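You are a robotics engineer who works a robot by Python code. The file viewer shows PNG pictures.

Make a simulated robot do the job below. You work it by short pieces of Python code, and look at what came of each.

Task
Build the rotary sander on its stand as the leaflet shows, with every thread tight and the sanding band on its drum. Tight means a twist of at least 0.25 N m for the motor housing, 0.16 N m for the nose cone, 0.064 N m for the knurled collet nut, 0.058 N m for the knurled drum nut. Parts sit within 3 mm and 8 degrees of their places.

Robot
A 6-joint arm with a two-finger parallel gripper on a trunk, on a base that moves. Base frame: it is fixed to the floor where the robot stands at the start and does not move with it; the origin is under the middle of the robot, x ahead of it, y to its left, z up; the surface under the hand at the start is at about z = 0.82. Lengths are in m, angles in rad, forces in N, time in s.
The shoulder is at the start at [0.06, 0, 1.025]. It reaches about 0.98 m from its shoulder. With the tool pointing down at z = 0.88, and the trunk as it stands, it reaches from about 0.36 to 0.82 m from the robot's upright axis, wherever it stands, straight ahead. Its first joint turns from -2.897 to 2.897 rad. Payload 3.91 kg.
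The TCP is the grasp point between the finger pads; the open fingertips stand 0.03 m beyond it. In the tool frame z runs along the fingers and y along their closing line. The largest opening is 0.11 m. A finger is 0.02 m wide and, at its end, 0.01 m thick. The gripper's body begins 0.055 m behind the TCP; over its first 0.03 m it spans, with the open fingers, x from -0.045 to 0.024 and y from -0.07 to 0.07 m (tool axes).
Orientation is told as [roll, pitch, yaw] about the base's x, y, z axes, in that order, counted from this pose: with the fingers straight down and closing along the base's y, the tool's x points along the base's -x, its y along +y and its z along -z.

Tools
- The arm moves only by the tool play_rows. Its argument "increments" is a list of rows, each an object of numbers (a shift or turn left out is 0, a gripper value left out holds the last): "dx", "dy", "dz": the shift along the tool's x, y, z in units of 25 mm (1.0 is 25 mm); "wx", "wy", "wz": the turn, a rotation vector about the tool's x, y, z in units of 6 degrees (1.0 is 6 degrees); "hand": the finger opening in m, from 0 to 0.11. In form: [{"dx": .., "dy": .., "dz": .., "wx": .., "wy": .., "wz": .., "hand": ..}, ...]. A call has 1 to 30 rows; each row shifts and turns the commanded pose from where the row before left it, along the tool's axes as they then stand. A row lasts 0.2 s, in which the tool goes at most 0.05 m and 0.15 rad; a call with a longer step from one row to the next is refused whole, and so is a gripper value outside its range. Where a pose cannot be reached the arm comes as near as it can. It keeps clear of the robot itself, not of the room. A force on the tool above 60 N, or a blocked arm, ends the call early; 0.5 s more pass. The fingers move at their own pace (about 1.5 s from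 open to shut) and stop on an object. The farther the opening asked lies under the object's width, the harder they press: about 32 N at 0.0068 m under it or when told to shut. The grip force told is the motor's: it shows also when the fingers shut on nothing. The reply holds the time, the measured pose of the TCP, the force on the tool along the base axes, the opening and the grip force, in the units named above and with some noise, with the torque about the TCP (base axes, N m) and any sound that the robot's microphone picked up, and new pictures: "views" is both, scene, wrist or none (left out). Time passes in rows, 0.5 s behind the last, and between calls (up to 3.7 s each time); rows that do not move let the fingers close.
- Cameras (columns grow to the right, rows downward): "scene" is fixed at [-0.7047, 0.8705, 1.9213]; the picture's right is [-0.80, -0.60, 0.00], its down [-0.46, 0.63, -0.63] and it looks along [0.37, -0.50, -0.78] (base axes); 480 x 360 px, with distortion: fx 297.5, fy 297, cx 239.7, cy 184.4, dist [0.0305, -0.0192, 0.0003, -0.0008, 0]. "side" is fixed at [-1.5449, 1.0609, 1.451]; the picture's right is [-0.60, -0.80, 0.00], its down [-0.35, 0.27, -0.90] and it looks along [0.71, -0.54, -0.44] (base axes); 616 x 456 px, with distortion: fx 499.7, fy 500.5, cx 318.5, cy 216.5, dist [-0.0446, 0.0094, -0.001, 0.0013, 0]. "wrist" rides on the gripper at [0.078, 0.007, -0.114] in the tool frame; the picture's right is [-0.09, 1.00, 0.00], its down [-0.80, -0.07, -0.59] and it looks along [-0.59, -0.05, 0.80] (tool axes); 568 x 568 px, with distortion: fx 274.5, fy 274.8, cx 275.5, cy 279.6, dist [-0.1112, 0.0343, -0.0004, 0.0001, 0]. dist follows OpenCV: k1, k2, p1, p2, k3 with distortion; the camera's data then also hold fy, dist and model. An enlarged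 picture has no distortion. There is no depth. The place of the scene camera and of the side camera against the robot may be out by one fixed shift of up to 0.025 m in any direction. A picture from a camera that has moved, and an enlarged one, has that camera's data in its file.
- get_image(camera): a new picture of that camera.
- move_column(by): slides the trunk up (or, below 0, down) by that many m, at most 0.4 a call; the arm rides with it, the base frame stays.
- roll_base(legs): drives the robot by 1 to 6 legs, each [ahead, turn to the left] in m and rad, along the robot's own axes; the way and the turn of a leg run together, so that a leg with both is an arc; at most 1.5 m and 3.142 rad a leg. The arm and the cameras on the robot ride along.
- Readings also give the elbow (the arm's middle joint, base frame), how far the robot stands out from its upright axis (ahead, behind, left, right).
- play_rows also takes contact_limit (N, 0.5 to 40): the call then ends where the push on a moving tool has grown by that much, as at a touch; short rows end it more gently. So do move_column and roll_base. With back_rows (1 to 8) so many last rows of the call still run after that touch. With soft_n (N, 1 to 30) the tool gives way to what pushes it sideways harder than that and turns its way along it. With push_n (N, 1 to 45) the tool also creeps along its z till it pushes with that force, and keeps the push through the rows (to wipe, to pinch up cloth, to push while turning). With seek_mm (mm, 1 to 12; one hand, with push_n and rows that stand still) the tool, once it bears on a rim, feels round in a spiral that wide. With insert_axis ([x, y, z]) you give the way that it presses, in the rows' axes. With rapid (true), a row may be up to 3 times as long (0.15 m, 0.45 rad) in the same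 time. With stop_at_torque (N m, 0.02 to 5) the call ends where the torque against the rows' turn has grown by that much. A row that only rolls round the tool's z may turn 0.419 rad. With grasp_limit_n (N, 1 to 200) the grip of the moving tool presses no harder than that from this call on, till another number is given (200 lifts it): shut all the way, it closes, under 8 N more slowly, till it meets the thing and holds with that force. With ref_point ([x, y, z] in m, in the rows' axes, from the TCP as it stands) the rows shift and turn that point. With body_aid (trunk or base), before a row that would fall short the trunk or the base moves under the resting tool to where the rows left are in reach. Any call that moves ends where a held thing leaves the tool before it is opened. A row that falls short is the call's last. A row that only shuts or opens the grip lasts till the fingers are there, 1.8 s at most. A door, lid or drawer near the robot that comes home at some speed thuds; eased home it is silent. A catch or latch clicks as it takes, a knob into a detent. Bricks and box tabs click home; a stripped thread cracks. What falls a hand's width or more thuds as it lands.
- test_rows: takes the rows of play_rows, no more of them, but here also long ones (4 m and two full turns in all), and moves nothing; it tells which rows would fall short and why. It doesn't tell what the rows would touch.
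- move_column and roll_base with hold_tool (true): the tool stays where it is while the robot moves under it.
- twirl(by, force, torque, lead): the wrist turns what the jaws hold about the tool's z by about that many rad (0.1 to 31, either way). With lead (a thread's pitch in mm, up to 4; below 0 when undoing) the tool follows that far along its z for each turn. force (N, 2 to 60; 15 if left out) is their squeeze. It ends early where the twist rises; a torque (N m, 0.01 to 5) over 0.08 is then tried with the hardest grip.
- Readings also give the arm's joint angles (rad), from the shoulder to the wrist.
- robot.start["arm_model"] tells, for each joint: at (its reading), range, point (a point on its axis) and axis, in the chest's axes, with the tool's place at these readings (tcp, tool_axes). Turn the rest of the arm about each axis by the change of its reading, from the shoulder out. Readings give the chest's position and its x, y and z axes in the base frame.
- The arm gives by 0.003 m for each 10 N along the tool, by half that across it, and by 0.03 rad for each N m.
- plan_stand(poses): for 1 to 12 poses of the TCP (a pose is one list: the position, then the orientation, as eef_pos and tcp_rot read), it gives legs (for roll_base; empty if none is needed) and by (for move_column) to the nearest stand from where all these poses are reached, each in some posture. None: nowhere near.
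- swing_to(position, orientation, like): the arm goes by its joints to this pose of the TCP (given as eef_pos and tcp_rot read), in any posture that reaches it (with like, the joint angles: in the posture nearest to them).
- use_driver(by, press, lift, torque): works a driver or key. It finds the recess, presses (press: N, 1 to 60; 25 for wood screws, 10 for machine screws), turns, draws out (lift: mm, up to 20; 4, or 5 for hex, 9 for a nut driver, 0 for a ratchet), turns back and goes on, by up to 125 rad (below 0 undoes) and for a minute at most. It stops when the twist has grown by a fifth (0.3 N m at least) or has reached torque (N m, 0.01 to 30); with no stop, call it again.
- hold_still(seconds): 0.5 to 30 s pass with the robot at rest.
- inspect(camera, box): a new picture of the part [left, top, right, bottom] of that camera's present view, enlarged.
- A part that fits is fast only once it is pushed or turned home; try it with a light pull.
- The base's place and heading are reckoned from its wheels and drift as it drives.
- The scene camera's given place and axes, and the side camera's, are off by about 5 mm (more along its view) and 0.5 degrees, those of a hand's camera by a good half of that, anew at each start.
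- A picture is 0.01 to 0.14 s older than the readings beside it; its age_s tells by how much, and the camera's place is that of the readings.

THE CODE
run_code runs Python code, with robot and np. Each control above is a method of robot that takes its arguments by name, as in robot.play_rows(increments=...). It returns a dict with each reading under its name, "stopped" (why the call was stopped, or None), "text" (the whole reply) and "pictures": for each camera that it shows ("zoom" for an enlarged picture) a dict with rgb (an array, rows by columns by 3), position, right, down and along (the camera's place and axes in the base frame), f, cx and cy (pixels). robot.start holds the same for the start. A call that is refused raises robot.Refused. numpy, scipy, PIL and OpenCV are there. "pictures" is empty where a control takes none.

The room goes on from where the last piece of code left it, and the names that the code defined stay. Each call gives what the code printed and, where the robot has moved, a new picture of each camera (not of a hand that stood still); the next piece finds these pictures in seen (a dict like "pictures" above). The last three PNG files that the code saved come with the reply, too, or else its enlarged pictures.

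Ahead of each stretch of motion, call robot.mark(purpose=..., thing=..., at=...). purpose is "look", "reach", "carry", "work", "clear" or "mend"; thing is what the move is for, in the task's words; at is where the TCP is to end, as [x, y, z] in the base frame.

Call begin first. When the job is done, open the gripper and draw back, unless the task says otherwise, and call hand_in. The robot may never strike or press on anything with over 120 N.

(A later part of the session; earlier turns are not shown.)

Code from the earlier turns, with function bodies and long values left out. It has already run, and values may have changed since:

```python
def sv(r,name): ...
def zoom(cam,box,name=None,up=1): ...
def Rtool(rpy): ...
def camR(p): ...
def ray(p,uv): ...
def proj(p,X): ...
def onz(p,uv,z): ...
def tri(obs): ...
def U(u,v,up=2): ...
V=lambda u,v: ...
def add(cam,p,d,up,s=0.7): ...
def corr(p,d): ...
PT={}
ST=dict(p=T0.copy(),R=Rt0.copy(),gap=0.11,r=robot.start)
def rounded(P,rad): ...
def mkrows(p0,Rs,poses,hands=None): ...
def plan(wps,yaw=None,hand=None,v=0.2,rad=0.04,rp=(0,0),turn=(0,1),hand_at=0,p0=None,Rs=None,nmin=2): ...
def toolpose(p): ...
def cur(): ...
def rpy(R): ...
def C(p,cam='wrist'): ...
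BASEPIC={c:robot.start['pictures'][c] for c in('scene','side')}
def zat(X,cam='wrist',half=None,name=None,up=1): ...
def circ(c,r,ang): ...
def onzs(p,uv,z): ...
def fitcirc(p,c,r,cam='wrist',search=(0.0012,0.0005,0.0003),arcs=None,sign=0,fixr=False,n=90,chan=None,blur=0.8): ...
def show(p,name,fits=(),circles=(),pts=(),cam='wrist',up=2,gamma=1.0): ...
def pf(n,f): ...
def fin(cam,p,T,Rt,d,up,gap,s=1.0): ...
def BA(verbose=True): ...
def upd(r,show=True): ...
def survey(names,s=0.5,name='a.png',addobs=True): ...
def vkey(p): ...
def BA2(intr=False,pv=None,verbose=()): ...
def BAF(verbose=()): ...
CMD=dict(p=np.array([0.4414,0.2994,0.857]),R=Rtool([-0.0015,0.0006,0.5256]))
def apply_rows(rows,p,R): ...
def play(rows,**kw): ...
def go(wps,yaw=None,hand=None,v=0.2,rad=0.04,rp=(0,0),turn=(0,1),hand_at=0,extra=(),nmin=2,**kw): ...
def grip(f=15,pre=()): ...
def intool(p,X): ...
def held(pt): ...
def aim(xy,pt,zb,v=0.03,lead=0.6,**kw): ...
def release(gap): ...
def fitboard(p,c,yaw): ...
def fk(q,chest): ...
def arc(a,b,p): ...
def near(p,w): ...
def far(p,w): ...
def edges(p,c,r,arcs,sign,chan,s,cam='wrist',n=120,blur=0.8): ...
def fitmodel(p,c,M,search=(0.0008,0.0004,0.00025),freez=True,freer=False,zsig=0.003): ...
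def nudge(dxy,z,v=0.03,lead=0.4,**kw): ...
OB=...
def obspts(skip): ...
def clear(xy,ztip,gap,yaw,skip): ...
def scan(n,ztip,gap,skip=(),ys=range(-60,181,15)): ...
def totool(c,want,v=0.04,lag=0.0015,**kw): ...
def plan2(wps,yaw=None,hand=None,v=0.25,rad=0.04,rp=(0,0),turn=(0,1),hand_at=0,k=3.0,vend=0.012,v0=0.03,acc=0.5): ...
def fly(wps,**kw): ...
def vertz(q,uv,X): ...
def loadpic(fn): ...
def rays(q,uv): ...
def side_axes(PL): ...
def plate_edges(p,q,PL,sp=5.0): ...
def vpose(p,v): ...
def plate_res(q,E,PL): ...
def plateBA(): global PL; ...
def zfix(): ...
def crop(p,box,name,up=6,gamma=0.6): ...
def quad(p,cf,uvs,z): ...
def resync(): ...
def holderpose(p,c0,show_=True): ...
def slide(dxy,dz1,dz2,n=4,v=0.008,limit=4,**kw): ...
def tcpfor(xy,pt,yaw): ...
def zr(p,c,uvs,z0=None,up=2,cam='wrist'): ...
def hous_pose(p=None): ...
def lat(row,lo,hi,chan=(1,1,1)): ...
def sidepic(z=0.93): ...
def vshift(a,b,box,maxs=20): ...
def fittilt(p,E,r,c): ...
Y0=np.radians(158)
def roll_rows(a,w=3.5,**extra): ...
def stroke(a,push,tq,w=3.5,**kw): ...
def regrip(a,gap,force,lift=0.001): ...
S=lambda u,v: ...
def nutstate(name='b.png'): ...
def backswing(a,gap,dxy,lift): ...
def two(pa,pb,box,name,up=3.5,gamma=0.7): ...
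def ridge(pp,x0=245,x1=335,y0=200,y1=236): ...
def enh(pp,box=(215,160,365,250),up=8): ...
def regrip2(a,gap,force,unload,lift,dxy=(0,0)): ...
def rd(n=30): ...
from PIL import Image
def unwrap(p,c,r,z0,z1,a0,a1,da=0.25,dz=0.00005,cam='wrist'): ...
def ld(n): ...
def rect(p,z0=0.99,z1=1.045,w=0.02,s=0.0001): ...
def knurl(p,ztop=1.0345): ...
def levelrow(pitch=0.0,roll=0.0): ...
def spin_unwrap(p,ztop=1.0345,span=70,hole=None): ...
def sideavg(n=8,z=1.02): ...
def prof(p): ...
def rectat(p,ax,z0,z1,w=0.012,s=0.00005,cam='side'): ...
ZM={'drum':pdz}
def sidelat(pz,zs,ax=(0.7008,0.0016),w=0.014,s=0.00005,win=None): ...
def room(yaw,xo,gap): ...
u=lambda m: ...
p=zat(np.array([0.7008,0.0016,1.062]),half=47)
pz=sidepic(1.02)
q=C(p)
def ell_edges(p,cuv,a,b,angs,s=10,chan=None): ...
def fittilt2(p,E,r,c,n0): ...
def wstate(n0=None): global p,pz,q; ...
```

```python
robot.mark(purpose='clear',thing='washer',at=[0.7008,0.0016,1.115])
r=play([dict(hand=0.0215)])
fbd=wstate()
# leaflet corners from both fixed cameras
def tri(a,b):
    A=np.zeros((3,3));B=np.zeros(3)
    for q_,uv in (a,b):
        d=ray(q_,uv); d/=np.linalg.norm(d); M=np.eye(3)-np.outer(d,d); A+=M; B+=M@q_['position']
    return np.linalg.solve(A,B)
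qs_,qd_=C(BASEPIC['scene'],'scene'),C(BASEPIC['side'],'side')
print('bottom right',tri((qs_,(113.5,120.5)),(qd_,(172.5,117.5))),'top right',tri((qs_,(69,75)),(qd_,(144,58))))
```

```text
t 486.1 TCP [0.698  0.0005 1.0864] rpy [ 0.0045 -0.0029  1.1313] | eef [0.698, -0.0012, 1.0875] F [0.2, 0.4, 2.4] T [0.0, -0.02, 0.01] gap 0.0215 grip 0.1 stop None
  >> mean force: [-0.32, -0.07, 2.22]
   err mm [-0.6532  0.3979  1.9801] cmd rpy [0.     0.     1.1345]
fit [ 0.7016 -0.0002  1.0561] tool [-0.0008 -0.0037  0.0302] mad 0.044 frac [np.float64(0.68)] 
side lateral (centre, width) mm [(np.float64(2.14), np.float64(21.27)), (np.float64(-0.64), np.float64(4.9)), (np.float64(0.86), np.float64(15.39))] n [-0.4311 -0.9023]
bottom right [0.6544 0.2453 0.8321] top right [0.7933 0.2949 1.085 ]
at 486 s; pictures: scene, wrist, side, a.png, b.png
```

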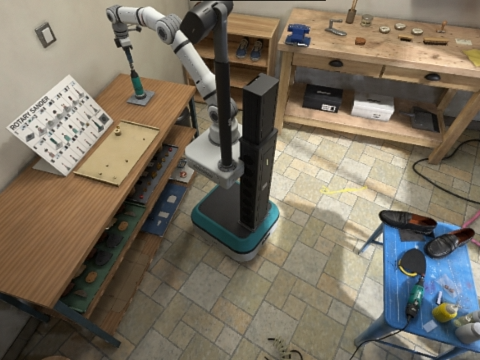

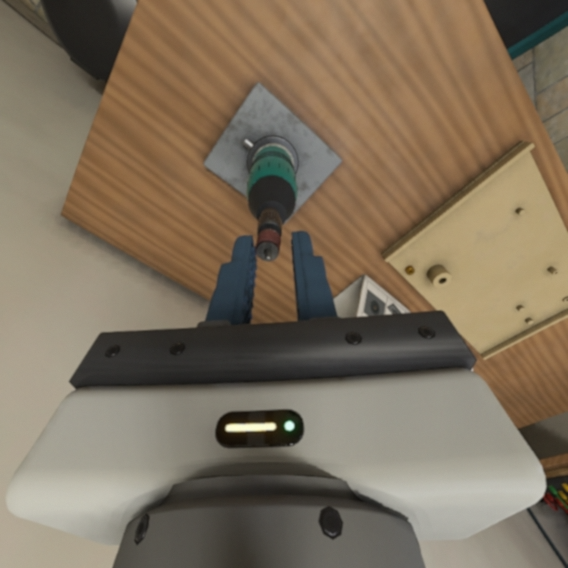

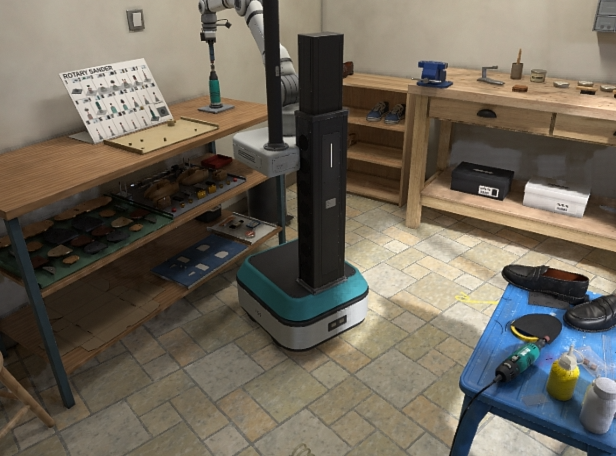

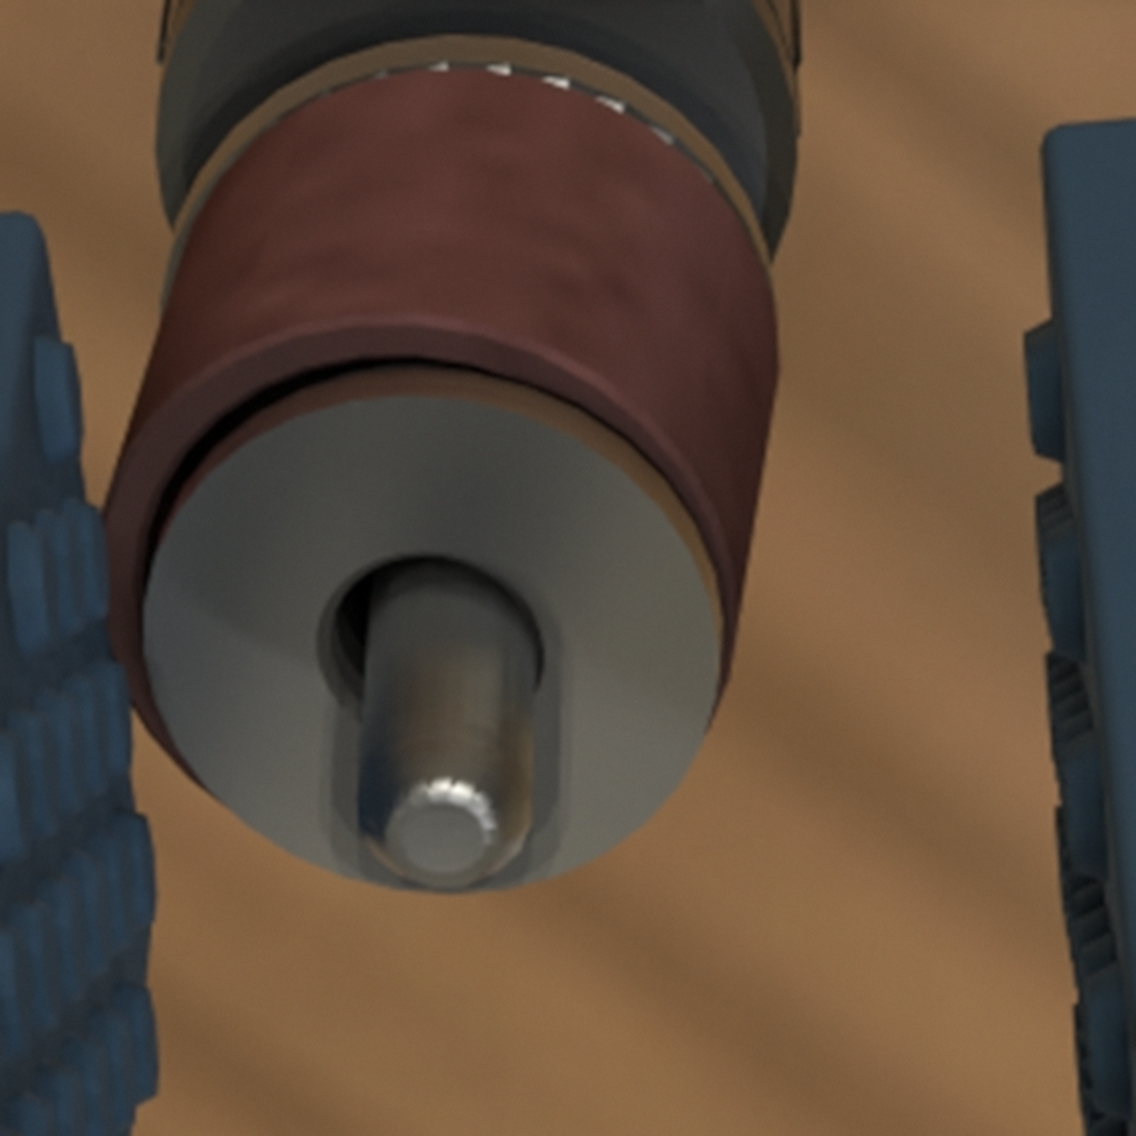

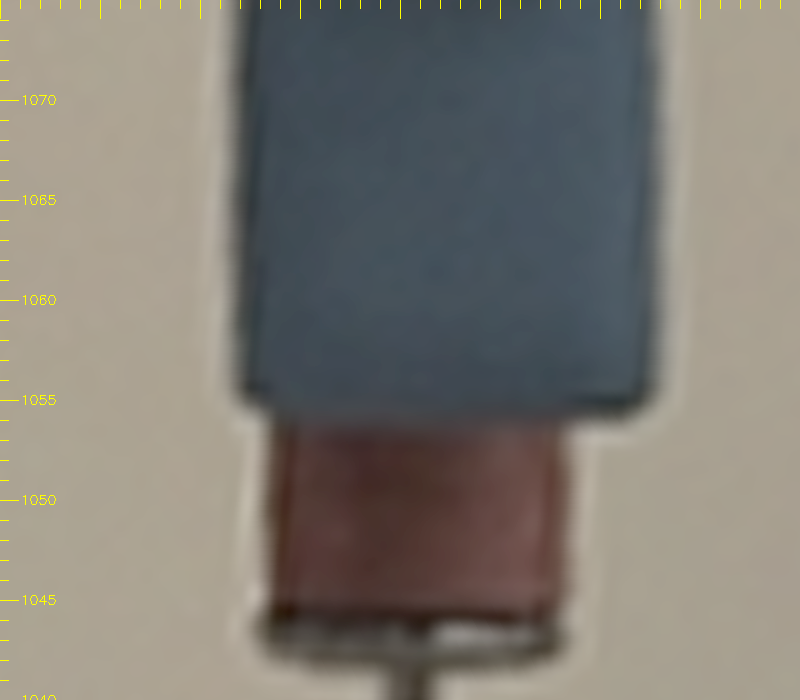

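```python
r=play([dict(dz=-u(0.002)),dict(dz=-u(0.003)),dict(dz=-u(0.005))])
robot.mark(purpose='reach',thing='knurled drum nut',at=[0.5893,0.267,0.8592])
x,y,z=CMD['p']; tx,ty=0.5888,0.2668
r=fly([[x,y,1.125],[0.61,0.13,1.08],[tx-0.002,ty-0.018,0.93],[tx,ty,0.905],[tx,ty,0.867]],yaw=Y0,turn=(0.08,0.82),rad=0.03,v0=0.05)
p=zat(PT['dnut'],half=47); q=C(p)
DN=[(0.0069,0,[(-60,60)],0),(0.00279,0,None,0),(0.0074,-0.0082,[(130,230)],0)]
fdn=fitmodel(p,PT['dnut']+[0,0,zfix()],DN,search=(0.002,0.0005,0.0002),freez=False)
show(p,'a.png',fits=[fdn],up=2,gamma=0.7);
pz=sidepic(1.02); Image.fromarray(rectat(pz,[0.7008,0.0016],1.025,1.072,w=0.02)).save('b.png')
sidelat(pz,[(1.061,1.065,0.002),(1.047,1.053,0.0076),(1.020,1.028,0.0085),(1.006,1.011,0.007),(0.997,1.001,0.0122)],w=0.017)
pz=zat(np.array([0.7008,0.0016,1.04]),'scene',half=20,name='c.png',up=2)
```

```text
t 487.1 TCP [ 0.6995 -0.      1.0968] rpy [ 0.0064 -0.0037  1.1319] | eef [0.7, -0.003, 1.0971] F [0.1, 0.7, 0.7] T [-0.04, 0.04, -0.02] gap 0.0215 grip 0.2 stop None
   err mm [ 0.8469 -0.1074  2.4284] cmd rpy [0.     0.     1.1345]
19 rows
t 491.3 TCP [0.5896 0.2674 0.8681] rpy [ 0.0001 -0.008   2.759 ] | eef [0.5888, 0.2664, 0.8682] F [-0.4, -0.6, -0.7] T [-0.01, -0.01, 0.01] gap 0.0215 grip 0.1 stop None
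   err mm [0.7547 0.6269 1.1289] cmd rpy [0.     0.     2.7576]
fit [0.5887 0.2663 0.8357] tool [-0.0001  0.0013  0.0325] mad 0.013 frac [np.float64(0.98), np.float64(1.0), np.float64(0.59)] 
side lateral (centre, width) mm [(np.float64(0.28), np.float64(3.41)), (np.float64(0.63), np.float64(15.36)), (np.float64(0.39), np.float64(17.23)), (np.float64(0.4), np.float64(13.78)), (np.float64(-0.1), np.float64(24.87))] n [-0.4311 -0.9023]
at 491 s; pictures: scene, wrist, side, a.png, b.png, c.png
```

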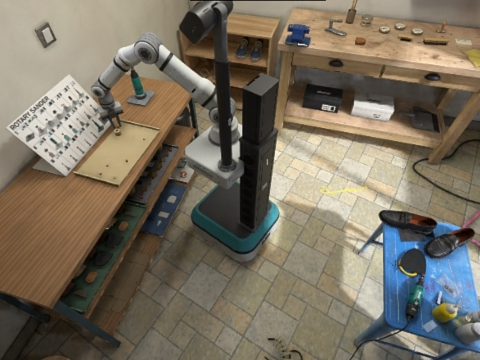

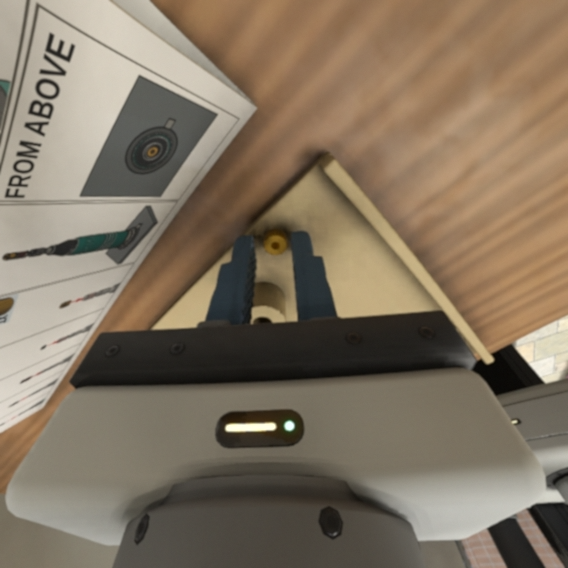

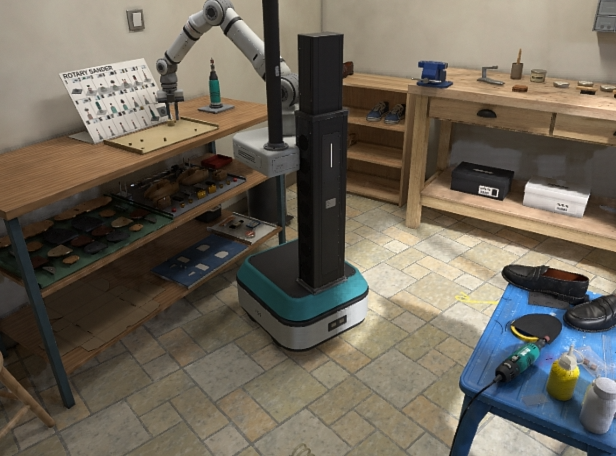

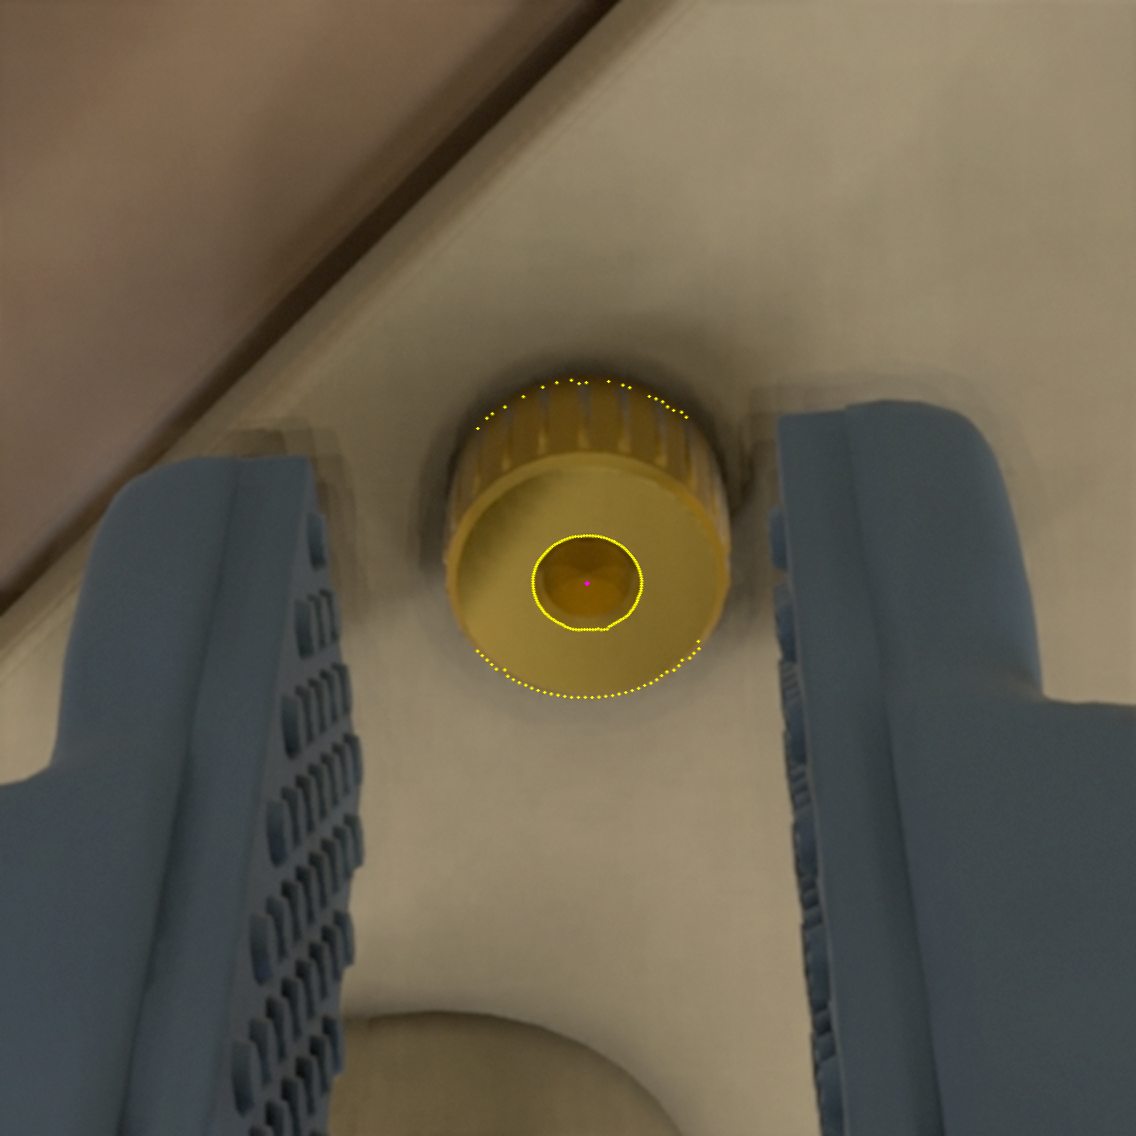

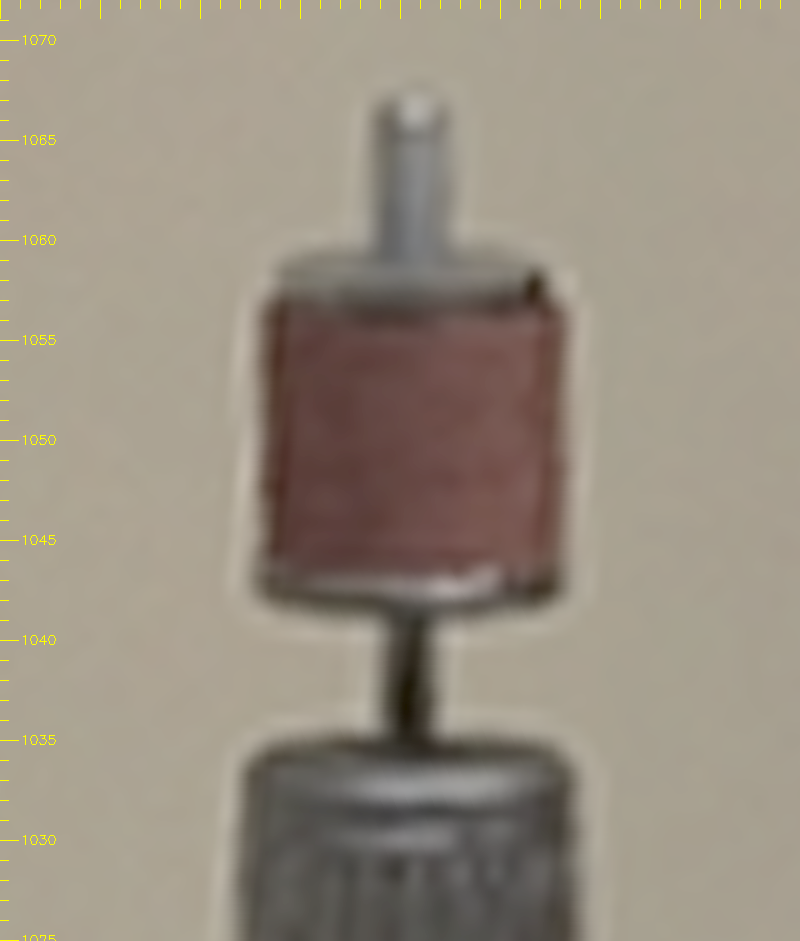

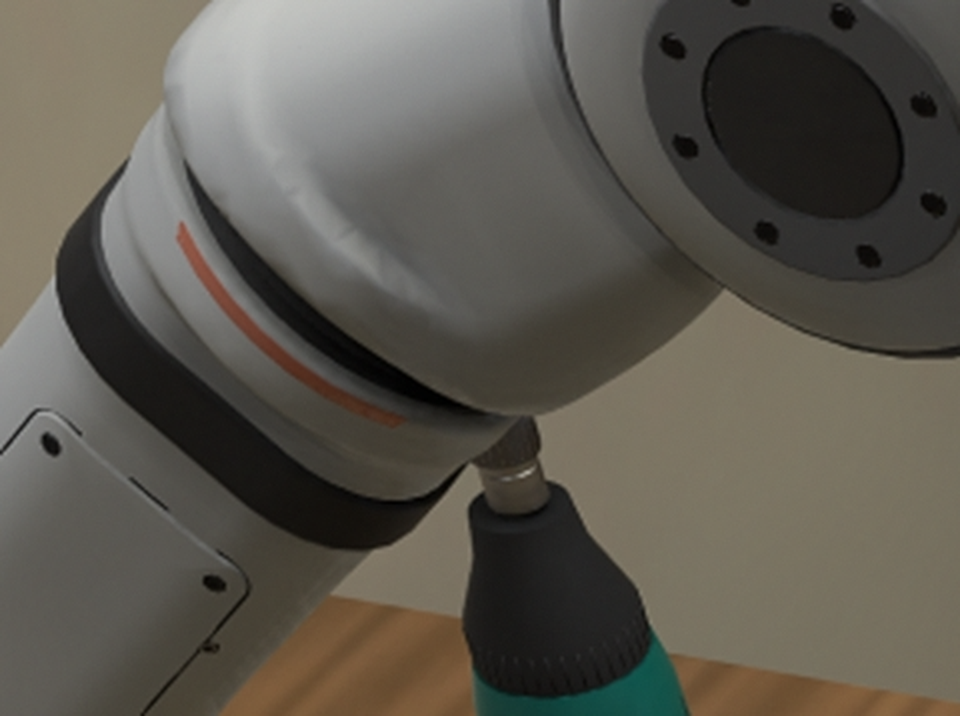

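```python
pl=zoom('wrist',[0,205,100,305]); pl2=zoom('wrist',[100,100,200,200]); ZM['lfin']=pl
Image.fromarray(np.hstack([pl['rgb'],pl2['rgb']])).resize((1704,852),Image.LANCZOS).save('b.png')
r=play([dict(dy=u(0.0008),dz=u(0.004),hand=0.0185),dict(dz=u(0.0035)),dict(dz=u(0.0014)),dict(),dict(hand=0.0)],grasp_limit_n=22,views='wrist')
p=zat(PT['dnut'],half=47); q=C(p)
DN2=[(0.0069,0,[(-45,45)],0),(0.00279,0,None,0)]
fdn=fitmodel(p,[*fdn['c'][:2],0.8355+zfix()],DN2,search=(0.0015,0.0005,0.0002),freez=False)
show(p,'a.png',fits=[fdn],up=2,gamma=0.7);
```

```text
t 492.8 TCP [0.5881 0.266  0.8598] rpy [ 0.0001 -0.0091  2.7581] | eef [0.5868, 0.2651, 0.8598] F [-0.8, 0.7, 0.0] T [0.01, 0.0, 0.0] gap 0.0132 grip 19.9 stop None
  >> mean force: [0.02, -0.42, 0.39]
   err mm [-0.4226 -0.0228  1.7113] cmd rpy [0.     0.     2.7576]
fit [0.5885 0.2659 0.8357] tool [ 0.0006 -0.      0.0241] mad 0.018 frac [np.float64(0.9), np.float64(1.0)]
at 493 s; pictures: scene, wrist, side, b.png, a.png
```

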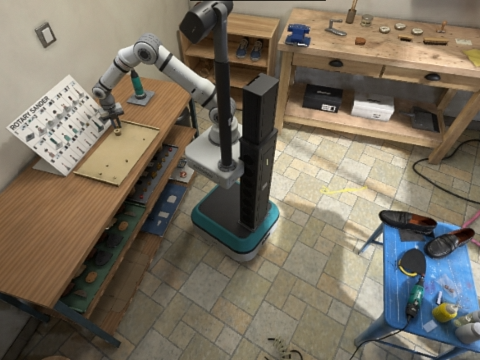

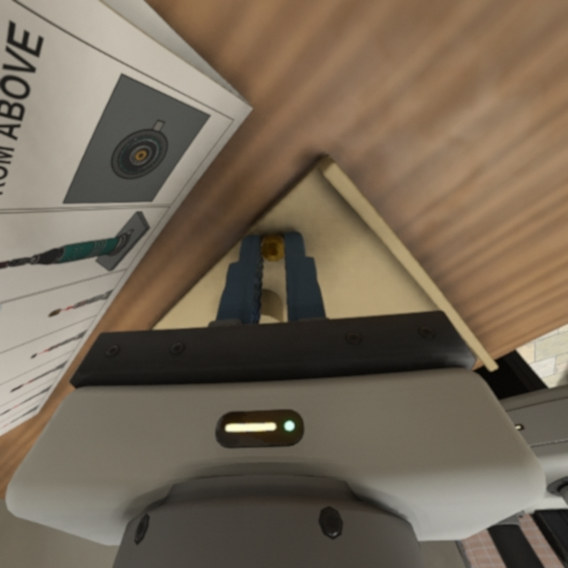

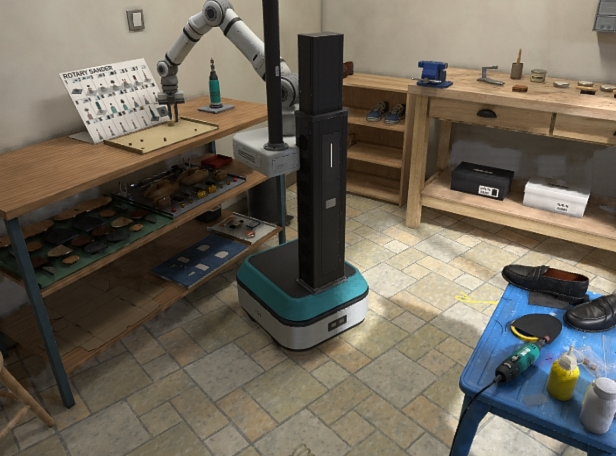

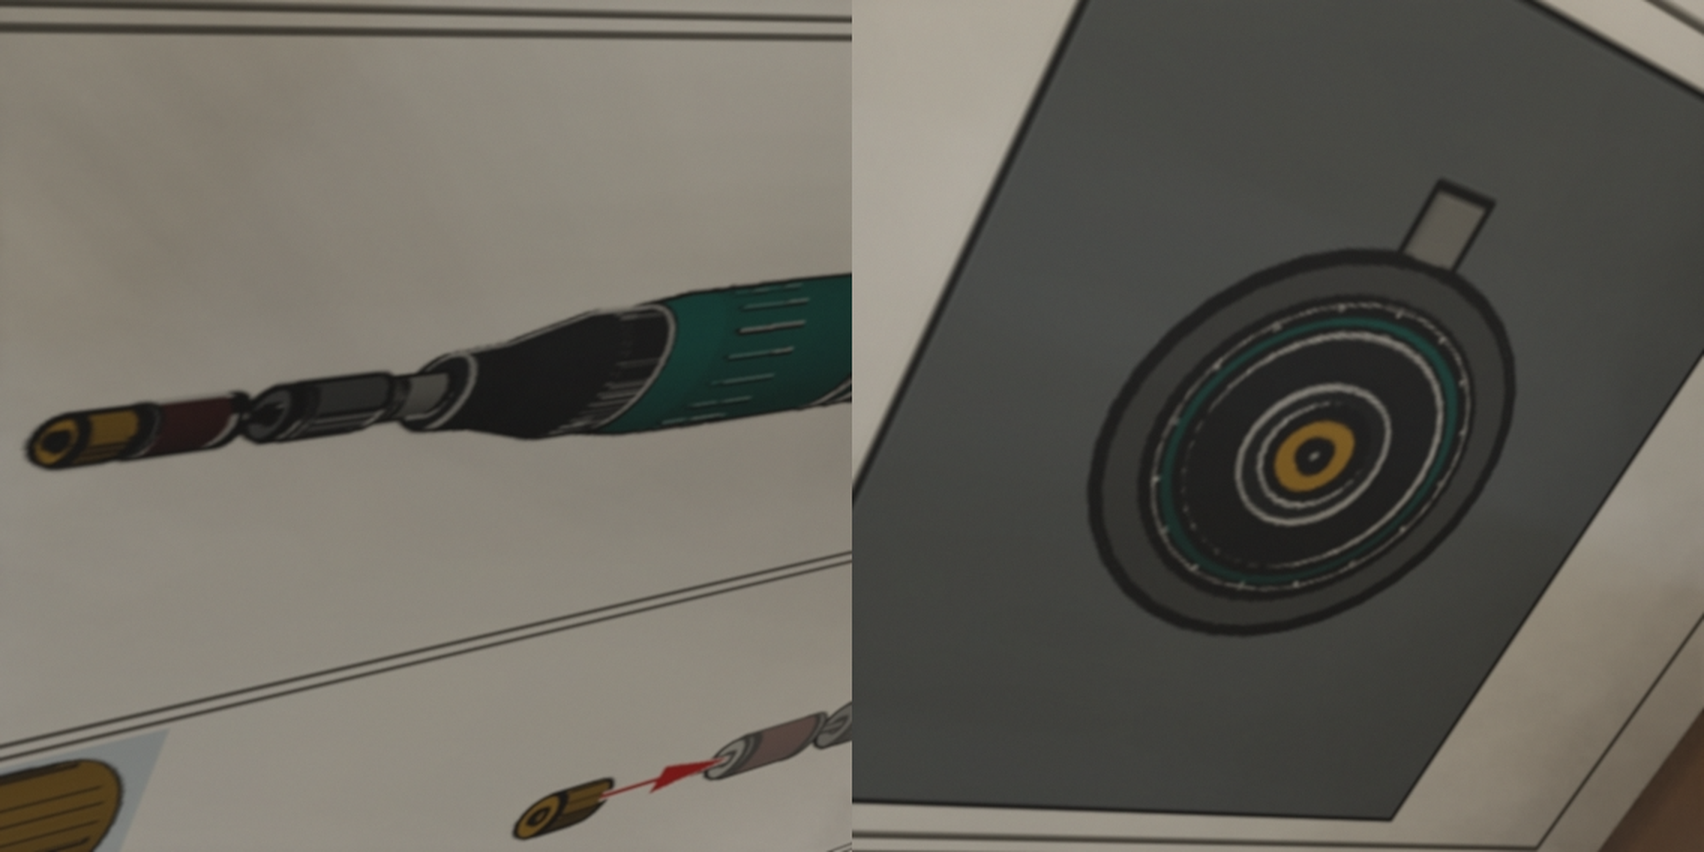

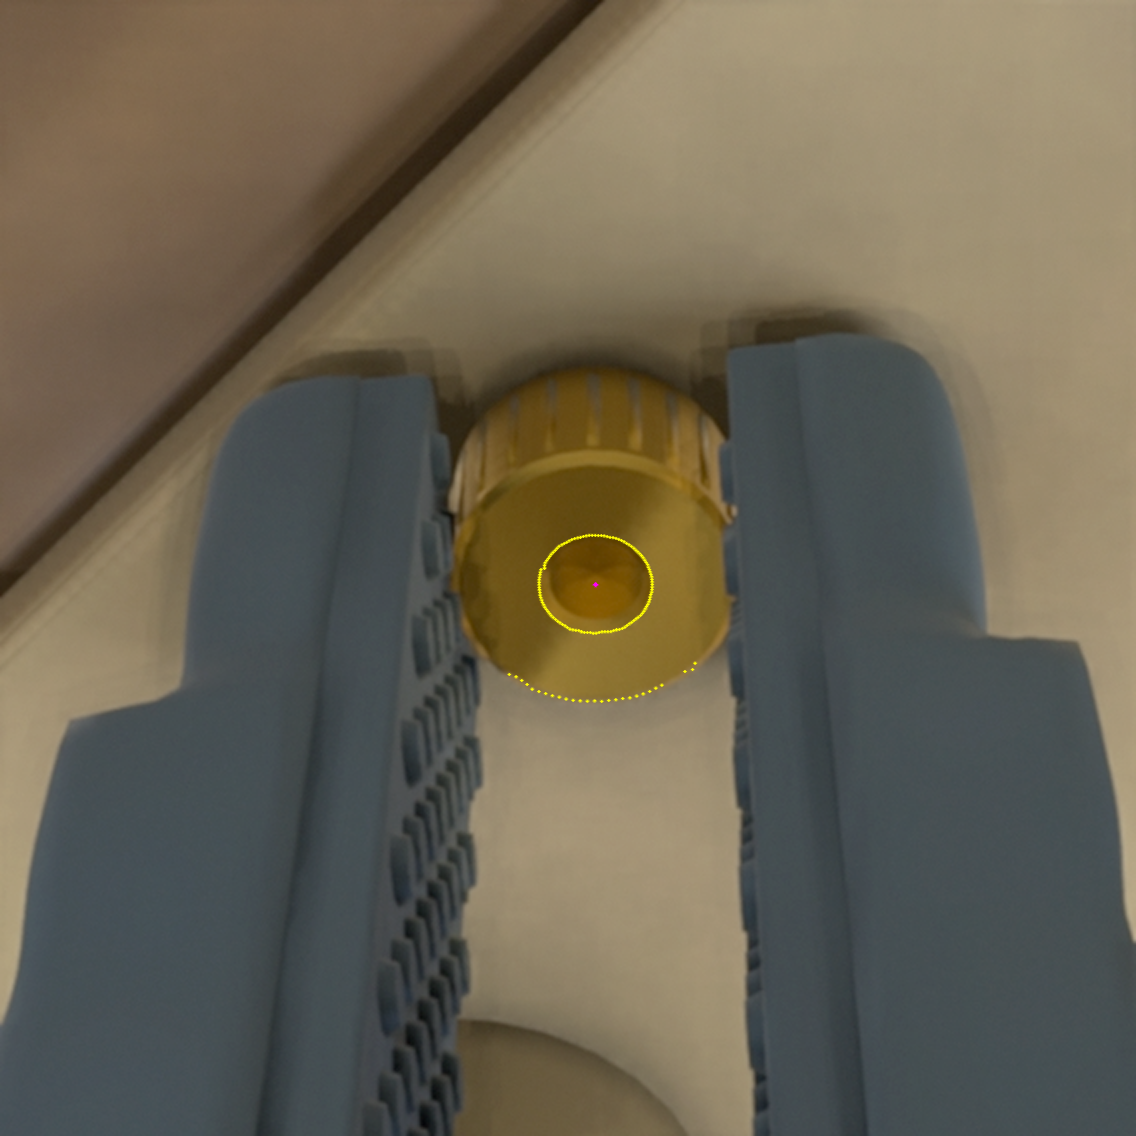

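```python
robot.mark(purpose='carry',thing='knurled drum nut',at=[0.7008,0.0016,1.094])
OB.pop('dnut',None); PDN=intool(p,fdn['c'])
x,y,z=CMD['p']
r=fly([[x,y,0.94],[0.60,0.14,1.11],[0.686,0.02,1.142],[0.6998,0.002,1.132],[0.6998,0.002,1.1035]],yaw=Y0,rad=0.03)
p=zat(np.array([0.7008,0.0016,1.065]),half=47,name='a.png',up=2)
pz=sidepic(1.02); Image.fromarray(rectat(pz,[0.7008,0.0016],1.04,1.085,w=0.02)).save('b.png')
```

```text
15 rows
t 496.1 TCP [0.6995 0.0018 1.1057] rpy [ 0.0005 -0.0087  2.7585] | eef [0.7002, 0.0004, 1.1058] F [-0.4, 0.2, -0.6] T [0.03, -0.02, 0.04] gap 0.0132 grip 19.7 stop None
   err mm [-0.316  -0.1507  2.18  ] cmd rpy [0.     0.     2.7576]
at 496 s; pictures: scene, wrist, side, a.png, b.png
```

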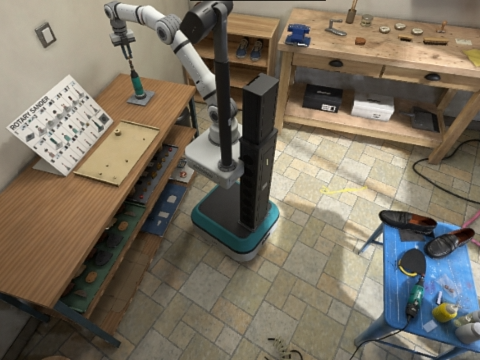

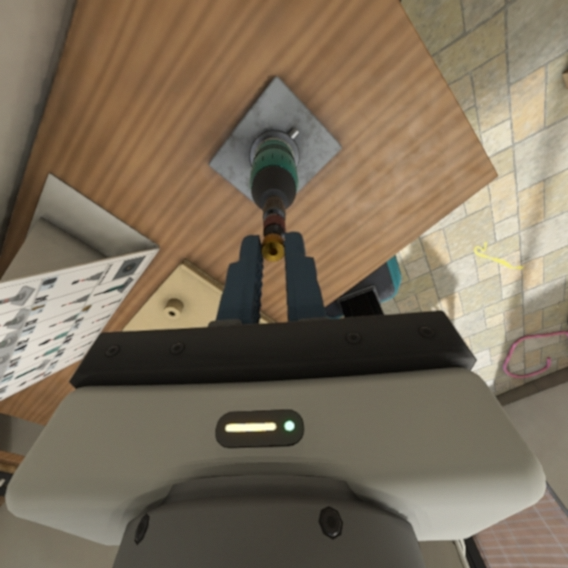

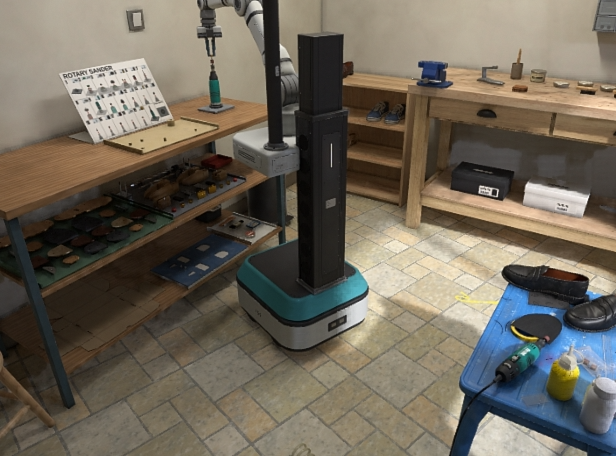

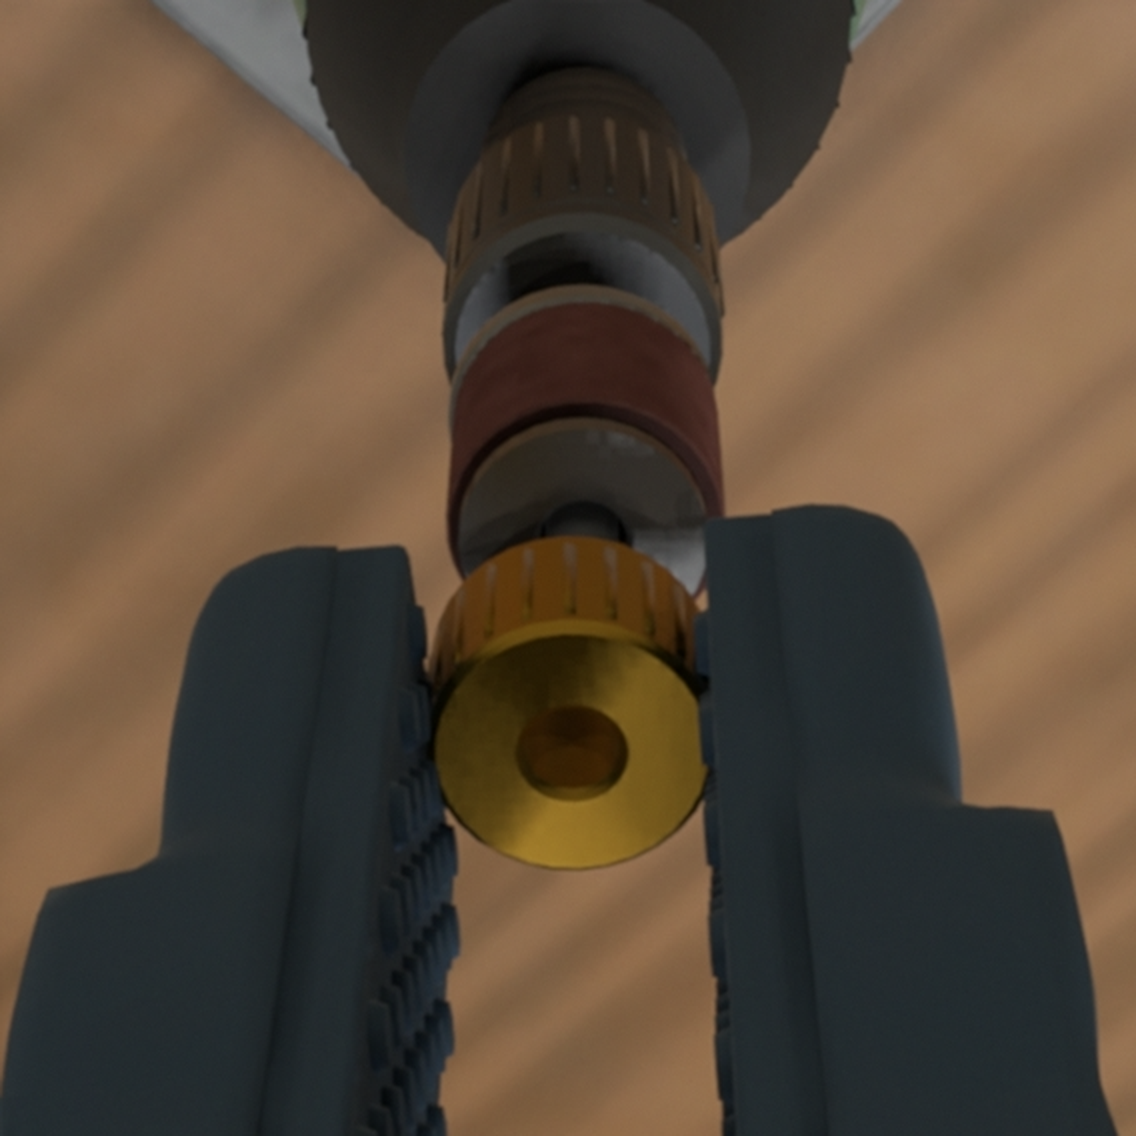

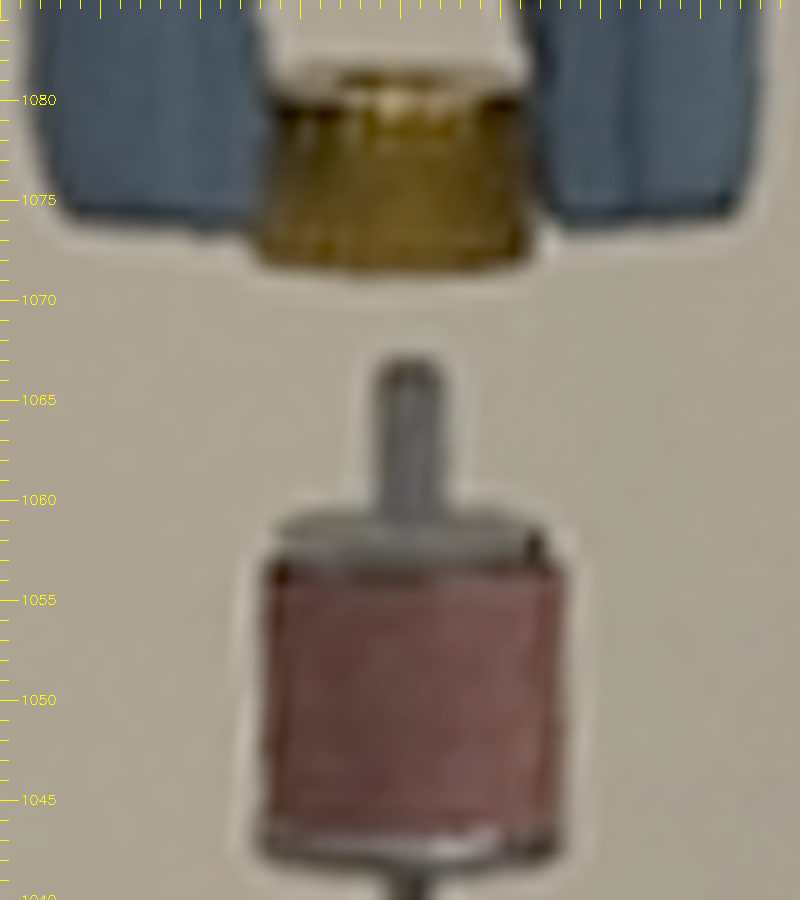

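```python
q=C(p)
fdn=fitmodel(p,held(PDN),[(0.0069,0,[(-50,50)],-1),(0.00279,0,None,1)],search=(0.0006,0.0003,0.0002),freez=False)
zf=ST['p'][2]-0.0326-1.0724   # told minus side-camera height of the nut's foot
print('zf',zf,zfix())
ffl=fitmodel(p,[0.7006,0.0012,1.0423+zf],[(0.0077,0,[(130,230)],0)],search=(0.0012,0.0004,0.0002),freez=False)
fws=fitmodel(p,[0.7006,0.0012,1.0567+zf],[(0.0069,0,[(120,240)],-1)],search=(0.0012,0.0004,0.0002),freez=False)
fsh=fitmodel(p,onz(q,U(585,540),1.058+zf),[(0.0022,0,[(115,245)],1)],search=(0.0004,0.0003,0.0002),freez=False)
for f in (ffl,fws,fsh): print(1000*(f['c']-fdn['c'])[:2])
sidelat(pz,[(1.072,1.073,0.0074),(1.061,1.065,0.002)],w=0.012)
show(p,'a.png',fits=[fdn,ffl,fws,fsh],up=2,gamma=0.7);
```

```text
fit [0.6999 0.0017 1.0816] tool [ 0.0006 -0.      0.0241] mad 0.015 frac [np.float64(0.0), np.float64(0.92)] 
zf 0.0006800434699933966 0.00014002173499672033
fit [0.6998 0.0013 1.043 ] tool [0.001  0.0004 0.0627] mad 0.007 frac [np.float64(1.0)] 
fit [0.6992 0.0015 1.0574] tool [0.0003 0.0004 0.0483] mad 0.016 frac [np.float64(1.0)] 
fit [0.6996 0.0012 1.0587] tool [0.0007 0.0005 0.047 ] mad 0.017 frac [np.float64(0.98)] 
[-0.0782 -0.4223]
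[-0.6551 -0.1963]
[-0.3042 -0.4484]
side lateral (centre, width) mm [(np.float64(-0.32), np.float64(14.23)), (np.float64(0.49), np.float64(3.72))] n [-0.4311 -0.9023]
at 496 s; pictures: a.png
```

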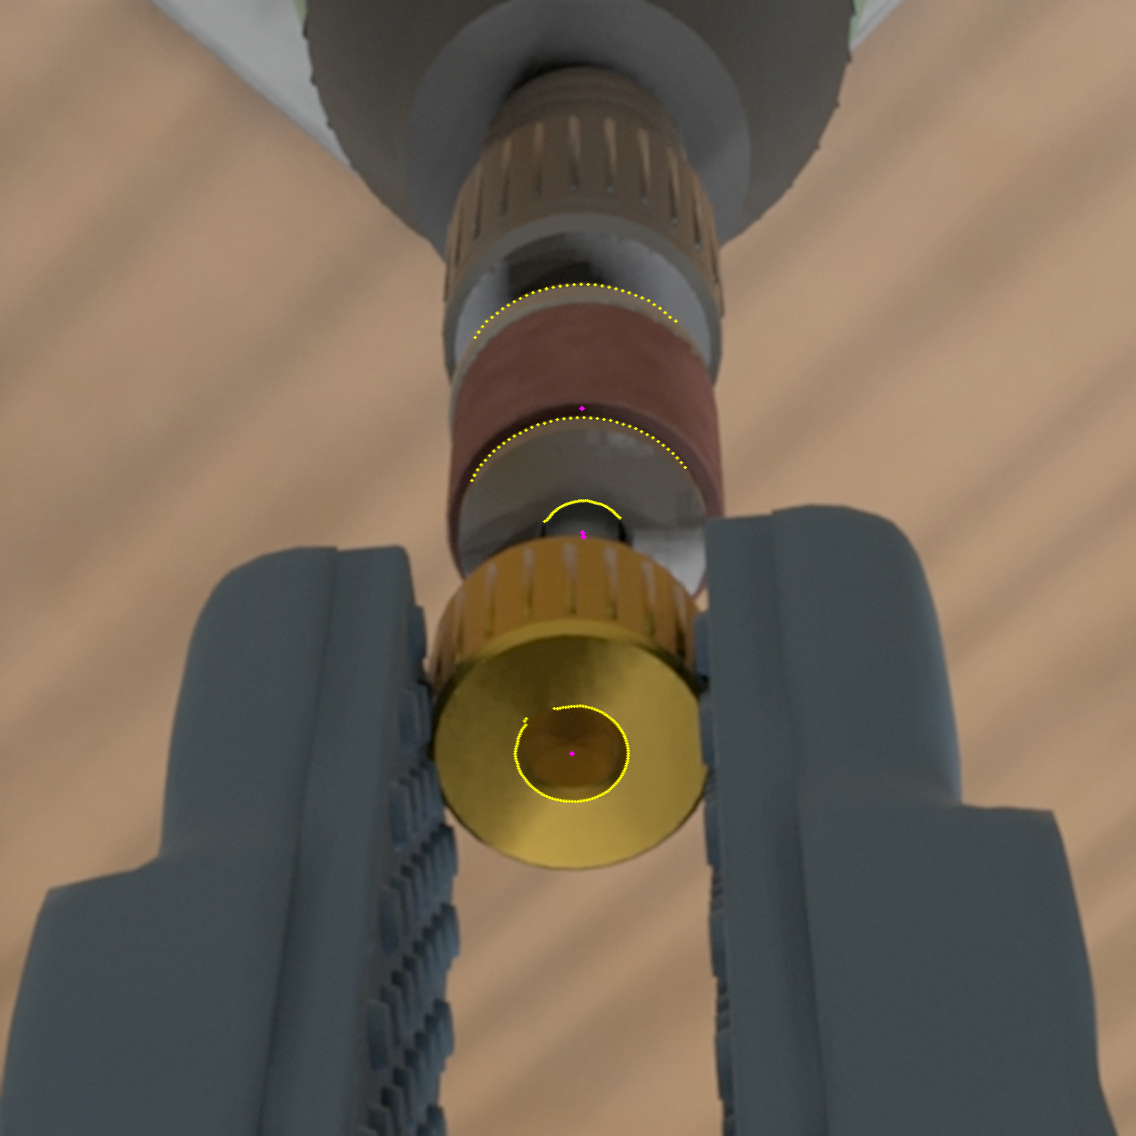

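```python
r=nudge((-0.0003,-0.0004),CMD['p'][2]-0.0155,v=0.018,lead=0.2,contact_limit=3,views='wrist')
def dstate(up=1.0):
    global p,pz,q
    p=zat(held([0,0,0.033]),half=47); q=C(p); pz=sidepic(1.02)
    zat(held([0,0,0.03]),half=28,name='a.png',up=2)
    Image.fromarray(rectat(pz,[0.7008,0.0016],1.028,1.078,w=0.02)).save('b.png')
dstate(); D0=(p,pz,ST['p'].copy())
```

```text
t 497.9 TCP [0.701  0.0002 1.0944] rpy [ 0.0024 -0.0096  2.7577] | eef [0.6989, -0.0013, 1.0951] F [-0.5, -0.3, 1.1] T [-0.01, 0.0, 0.04] gap 0.0132 grip 20.2 stop stopped in row 6: the force on the tool changed by as much as was asked; the commanded pose now lies on the row's line, as far along as the tool got
  >> stopped in row 6: the force on the tool changed by as much as was asked; the commanded pose now lies on the row's line, as far along as the tool got
   err mm [ 1.5372 -1.3526  0.    ] cmd rpy [0.     0.     2.7576]
at 498 s; pictures: scene, wrist, side, a.png, b.png
```

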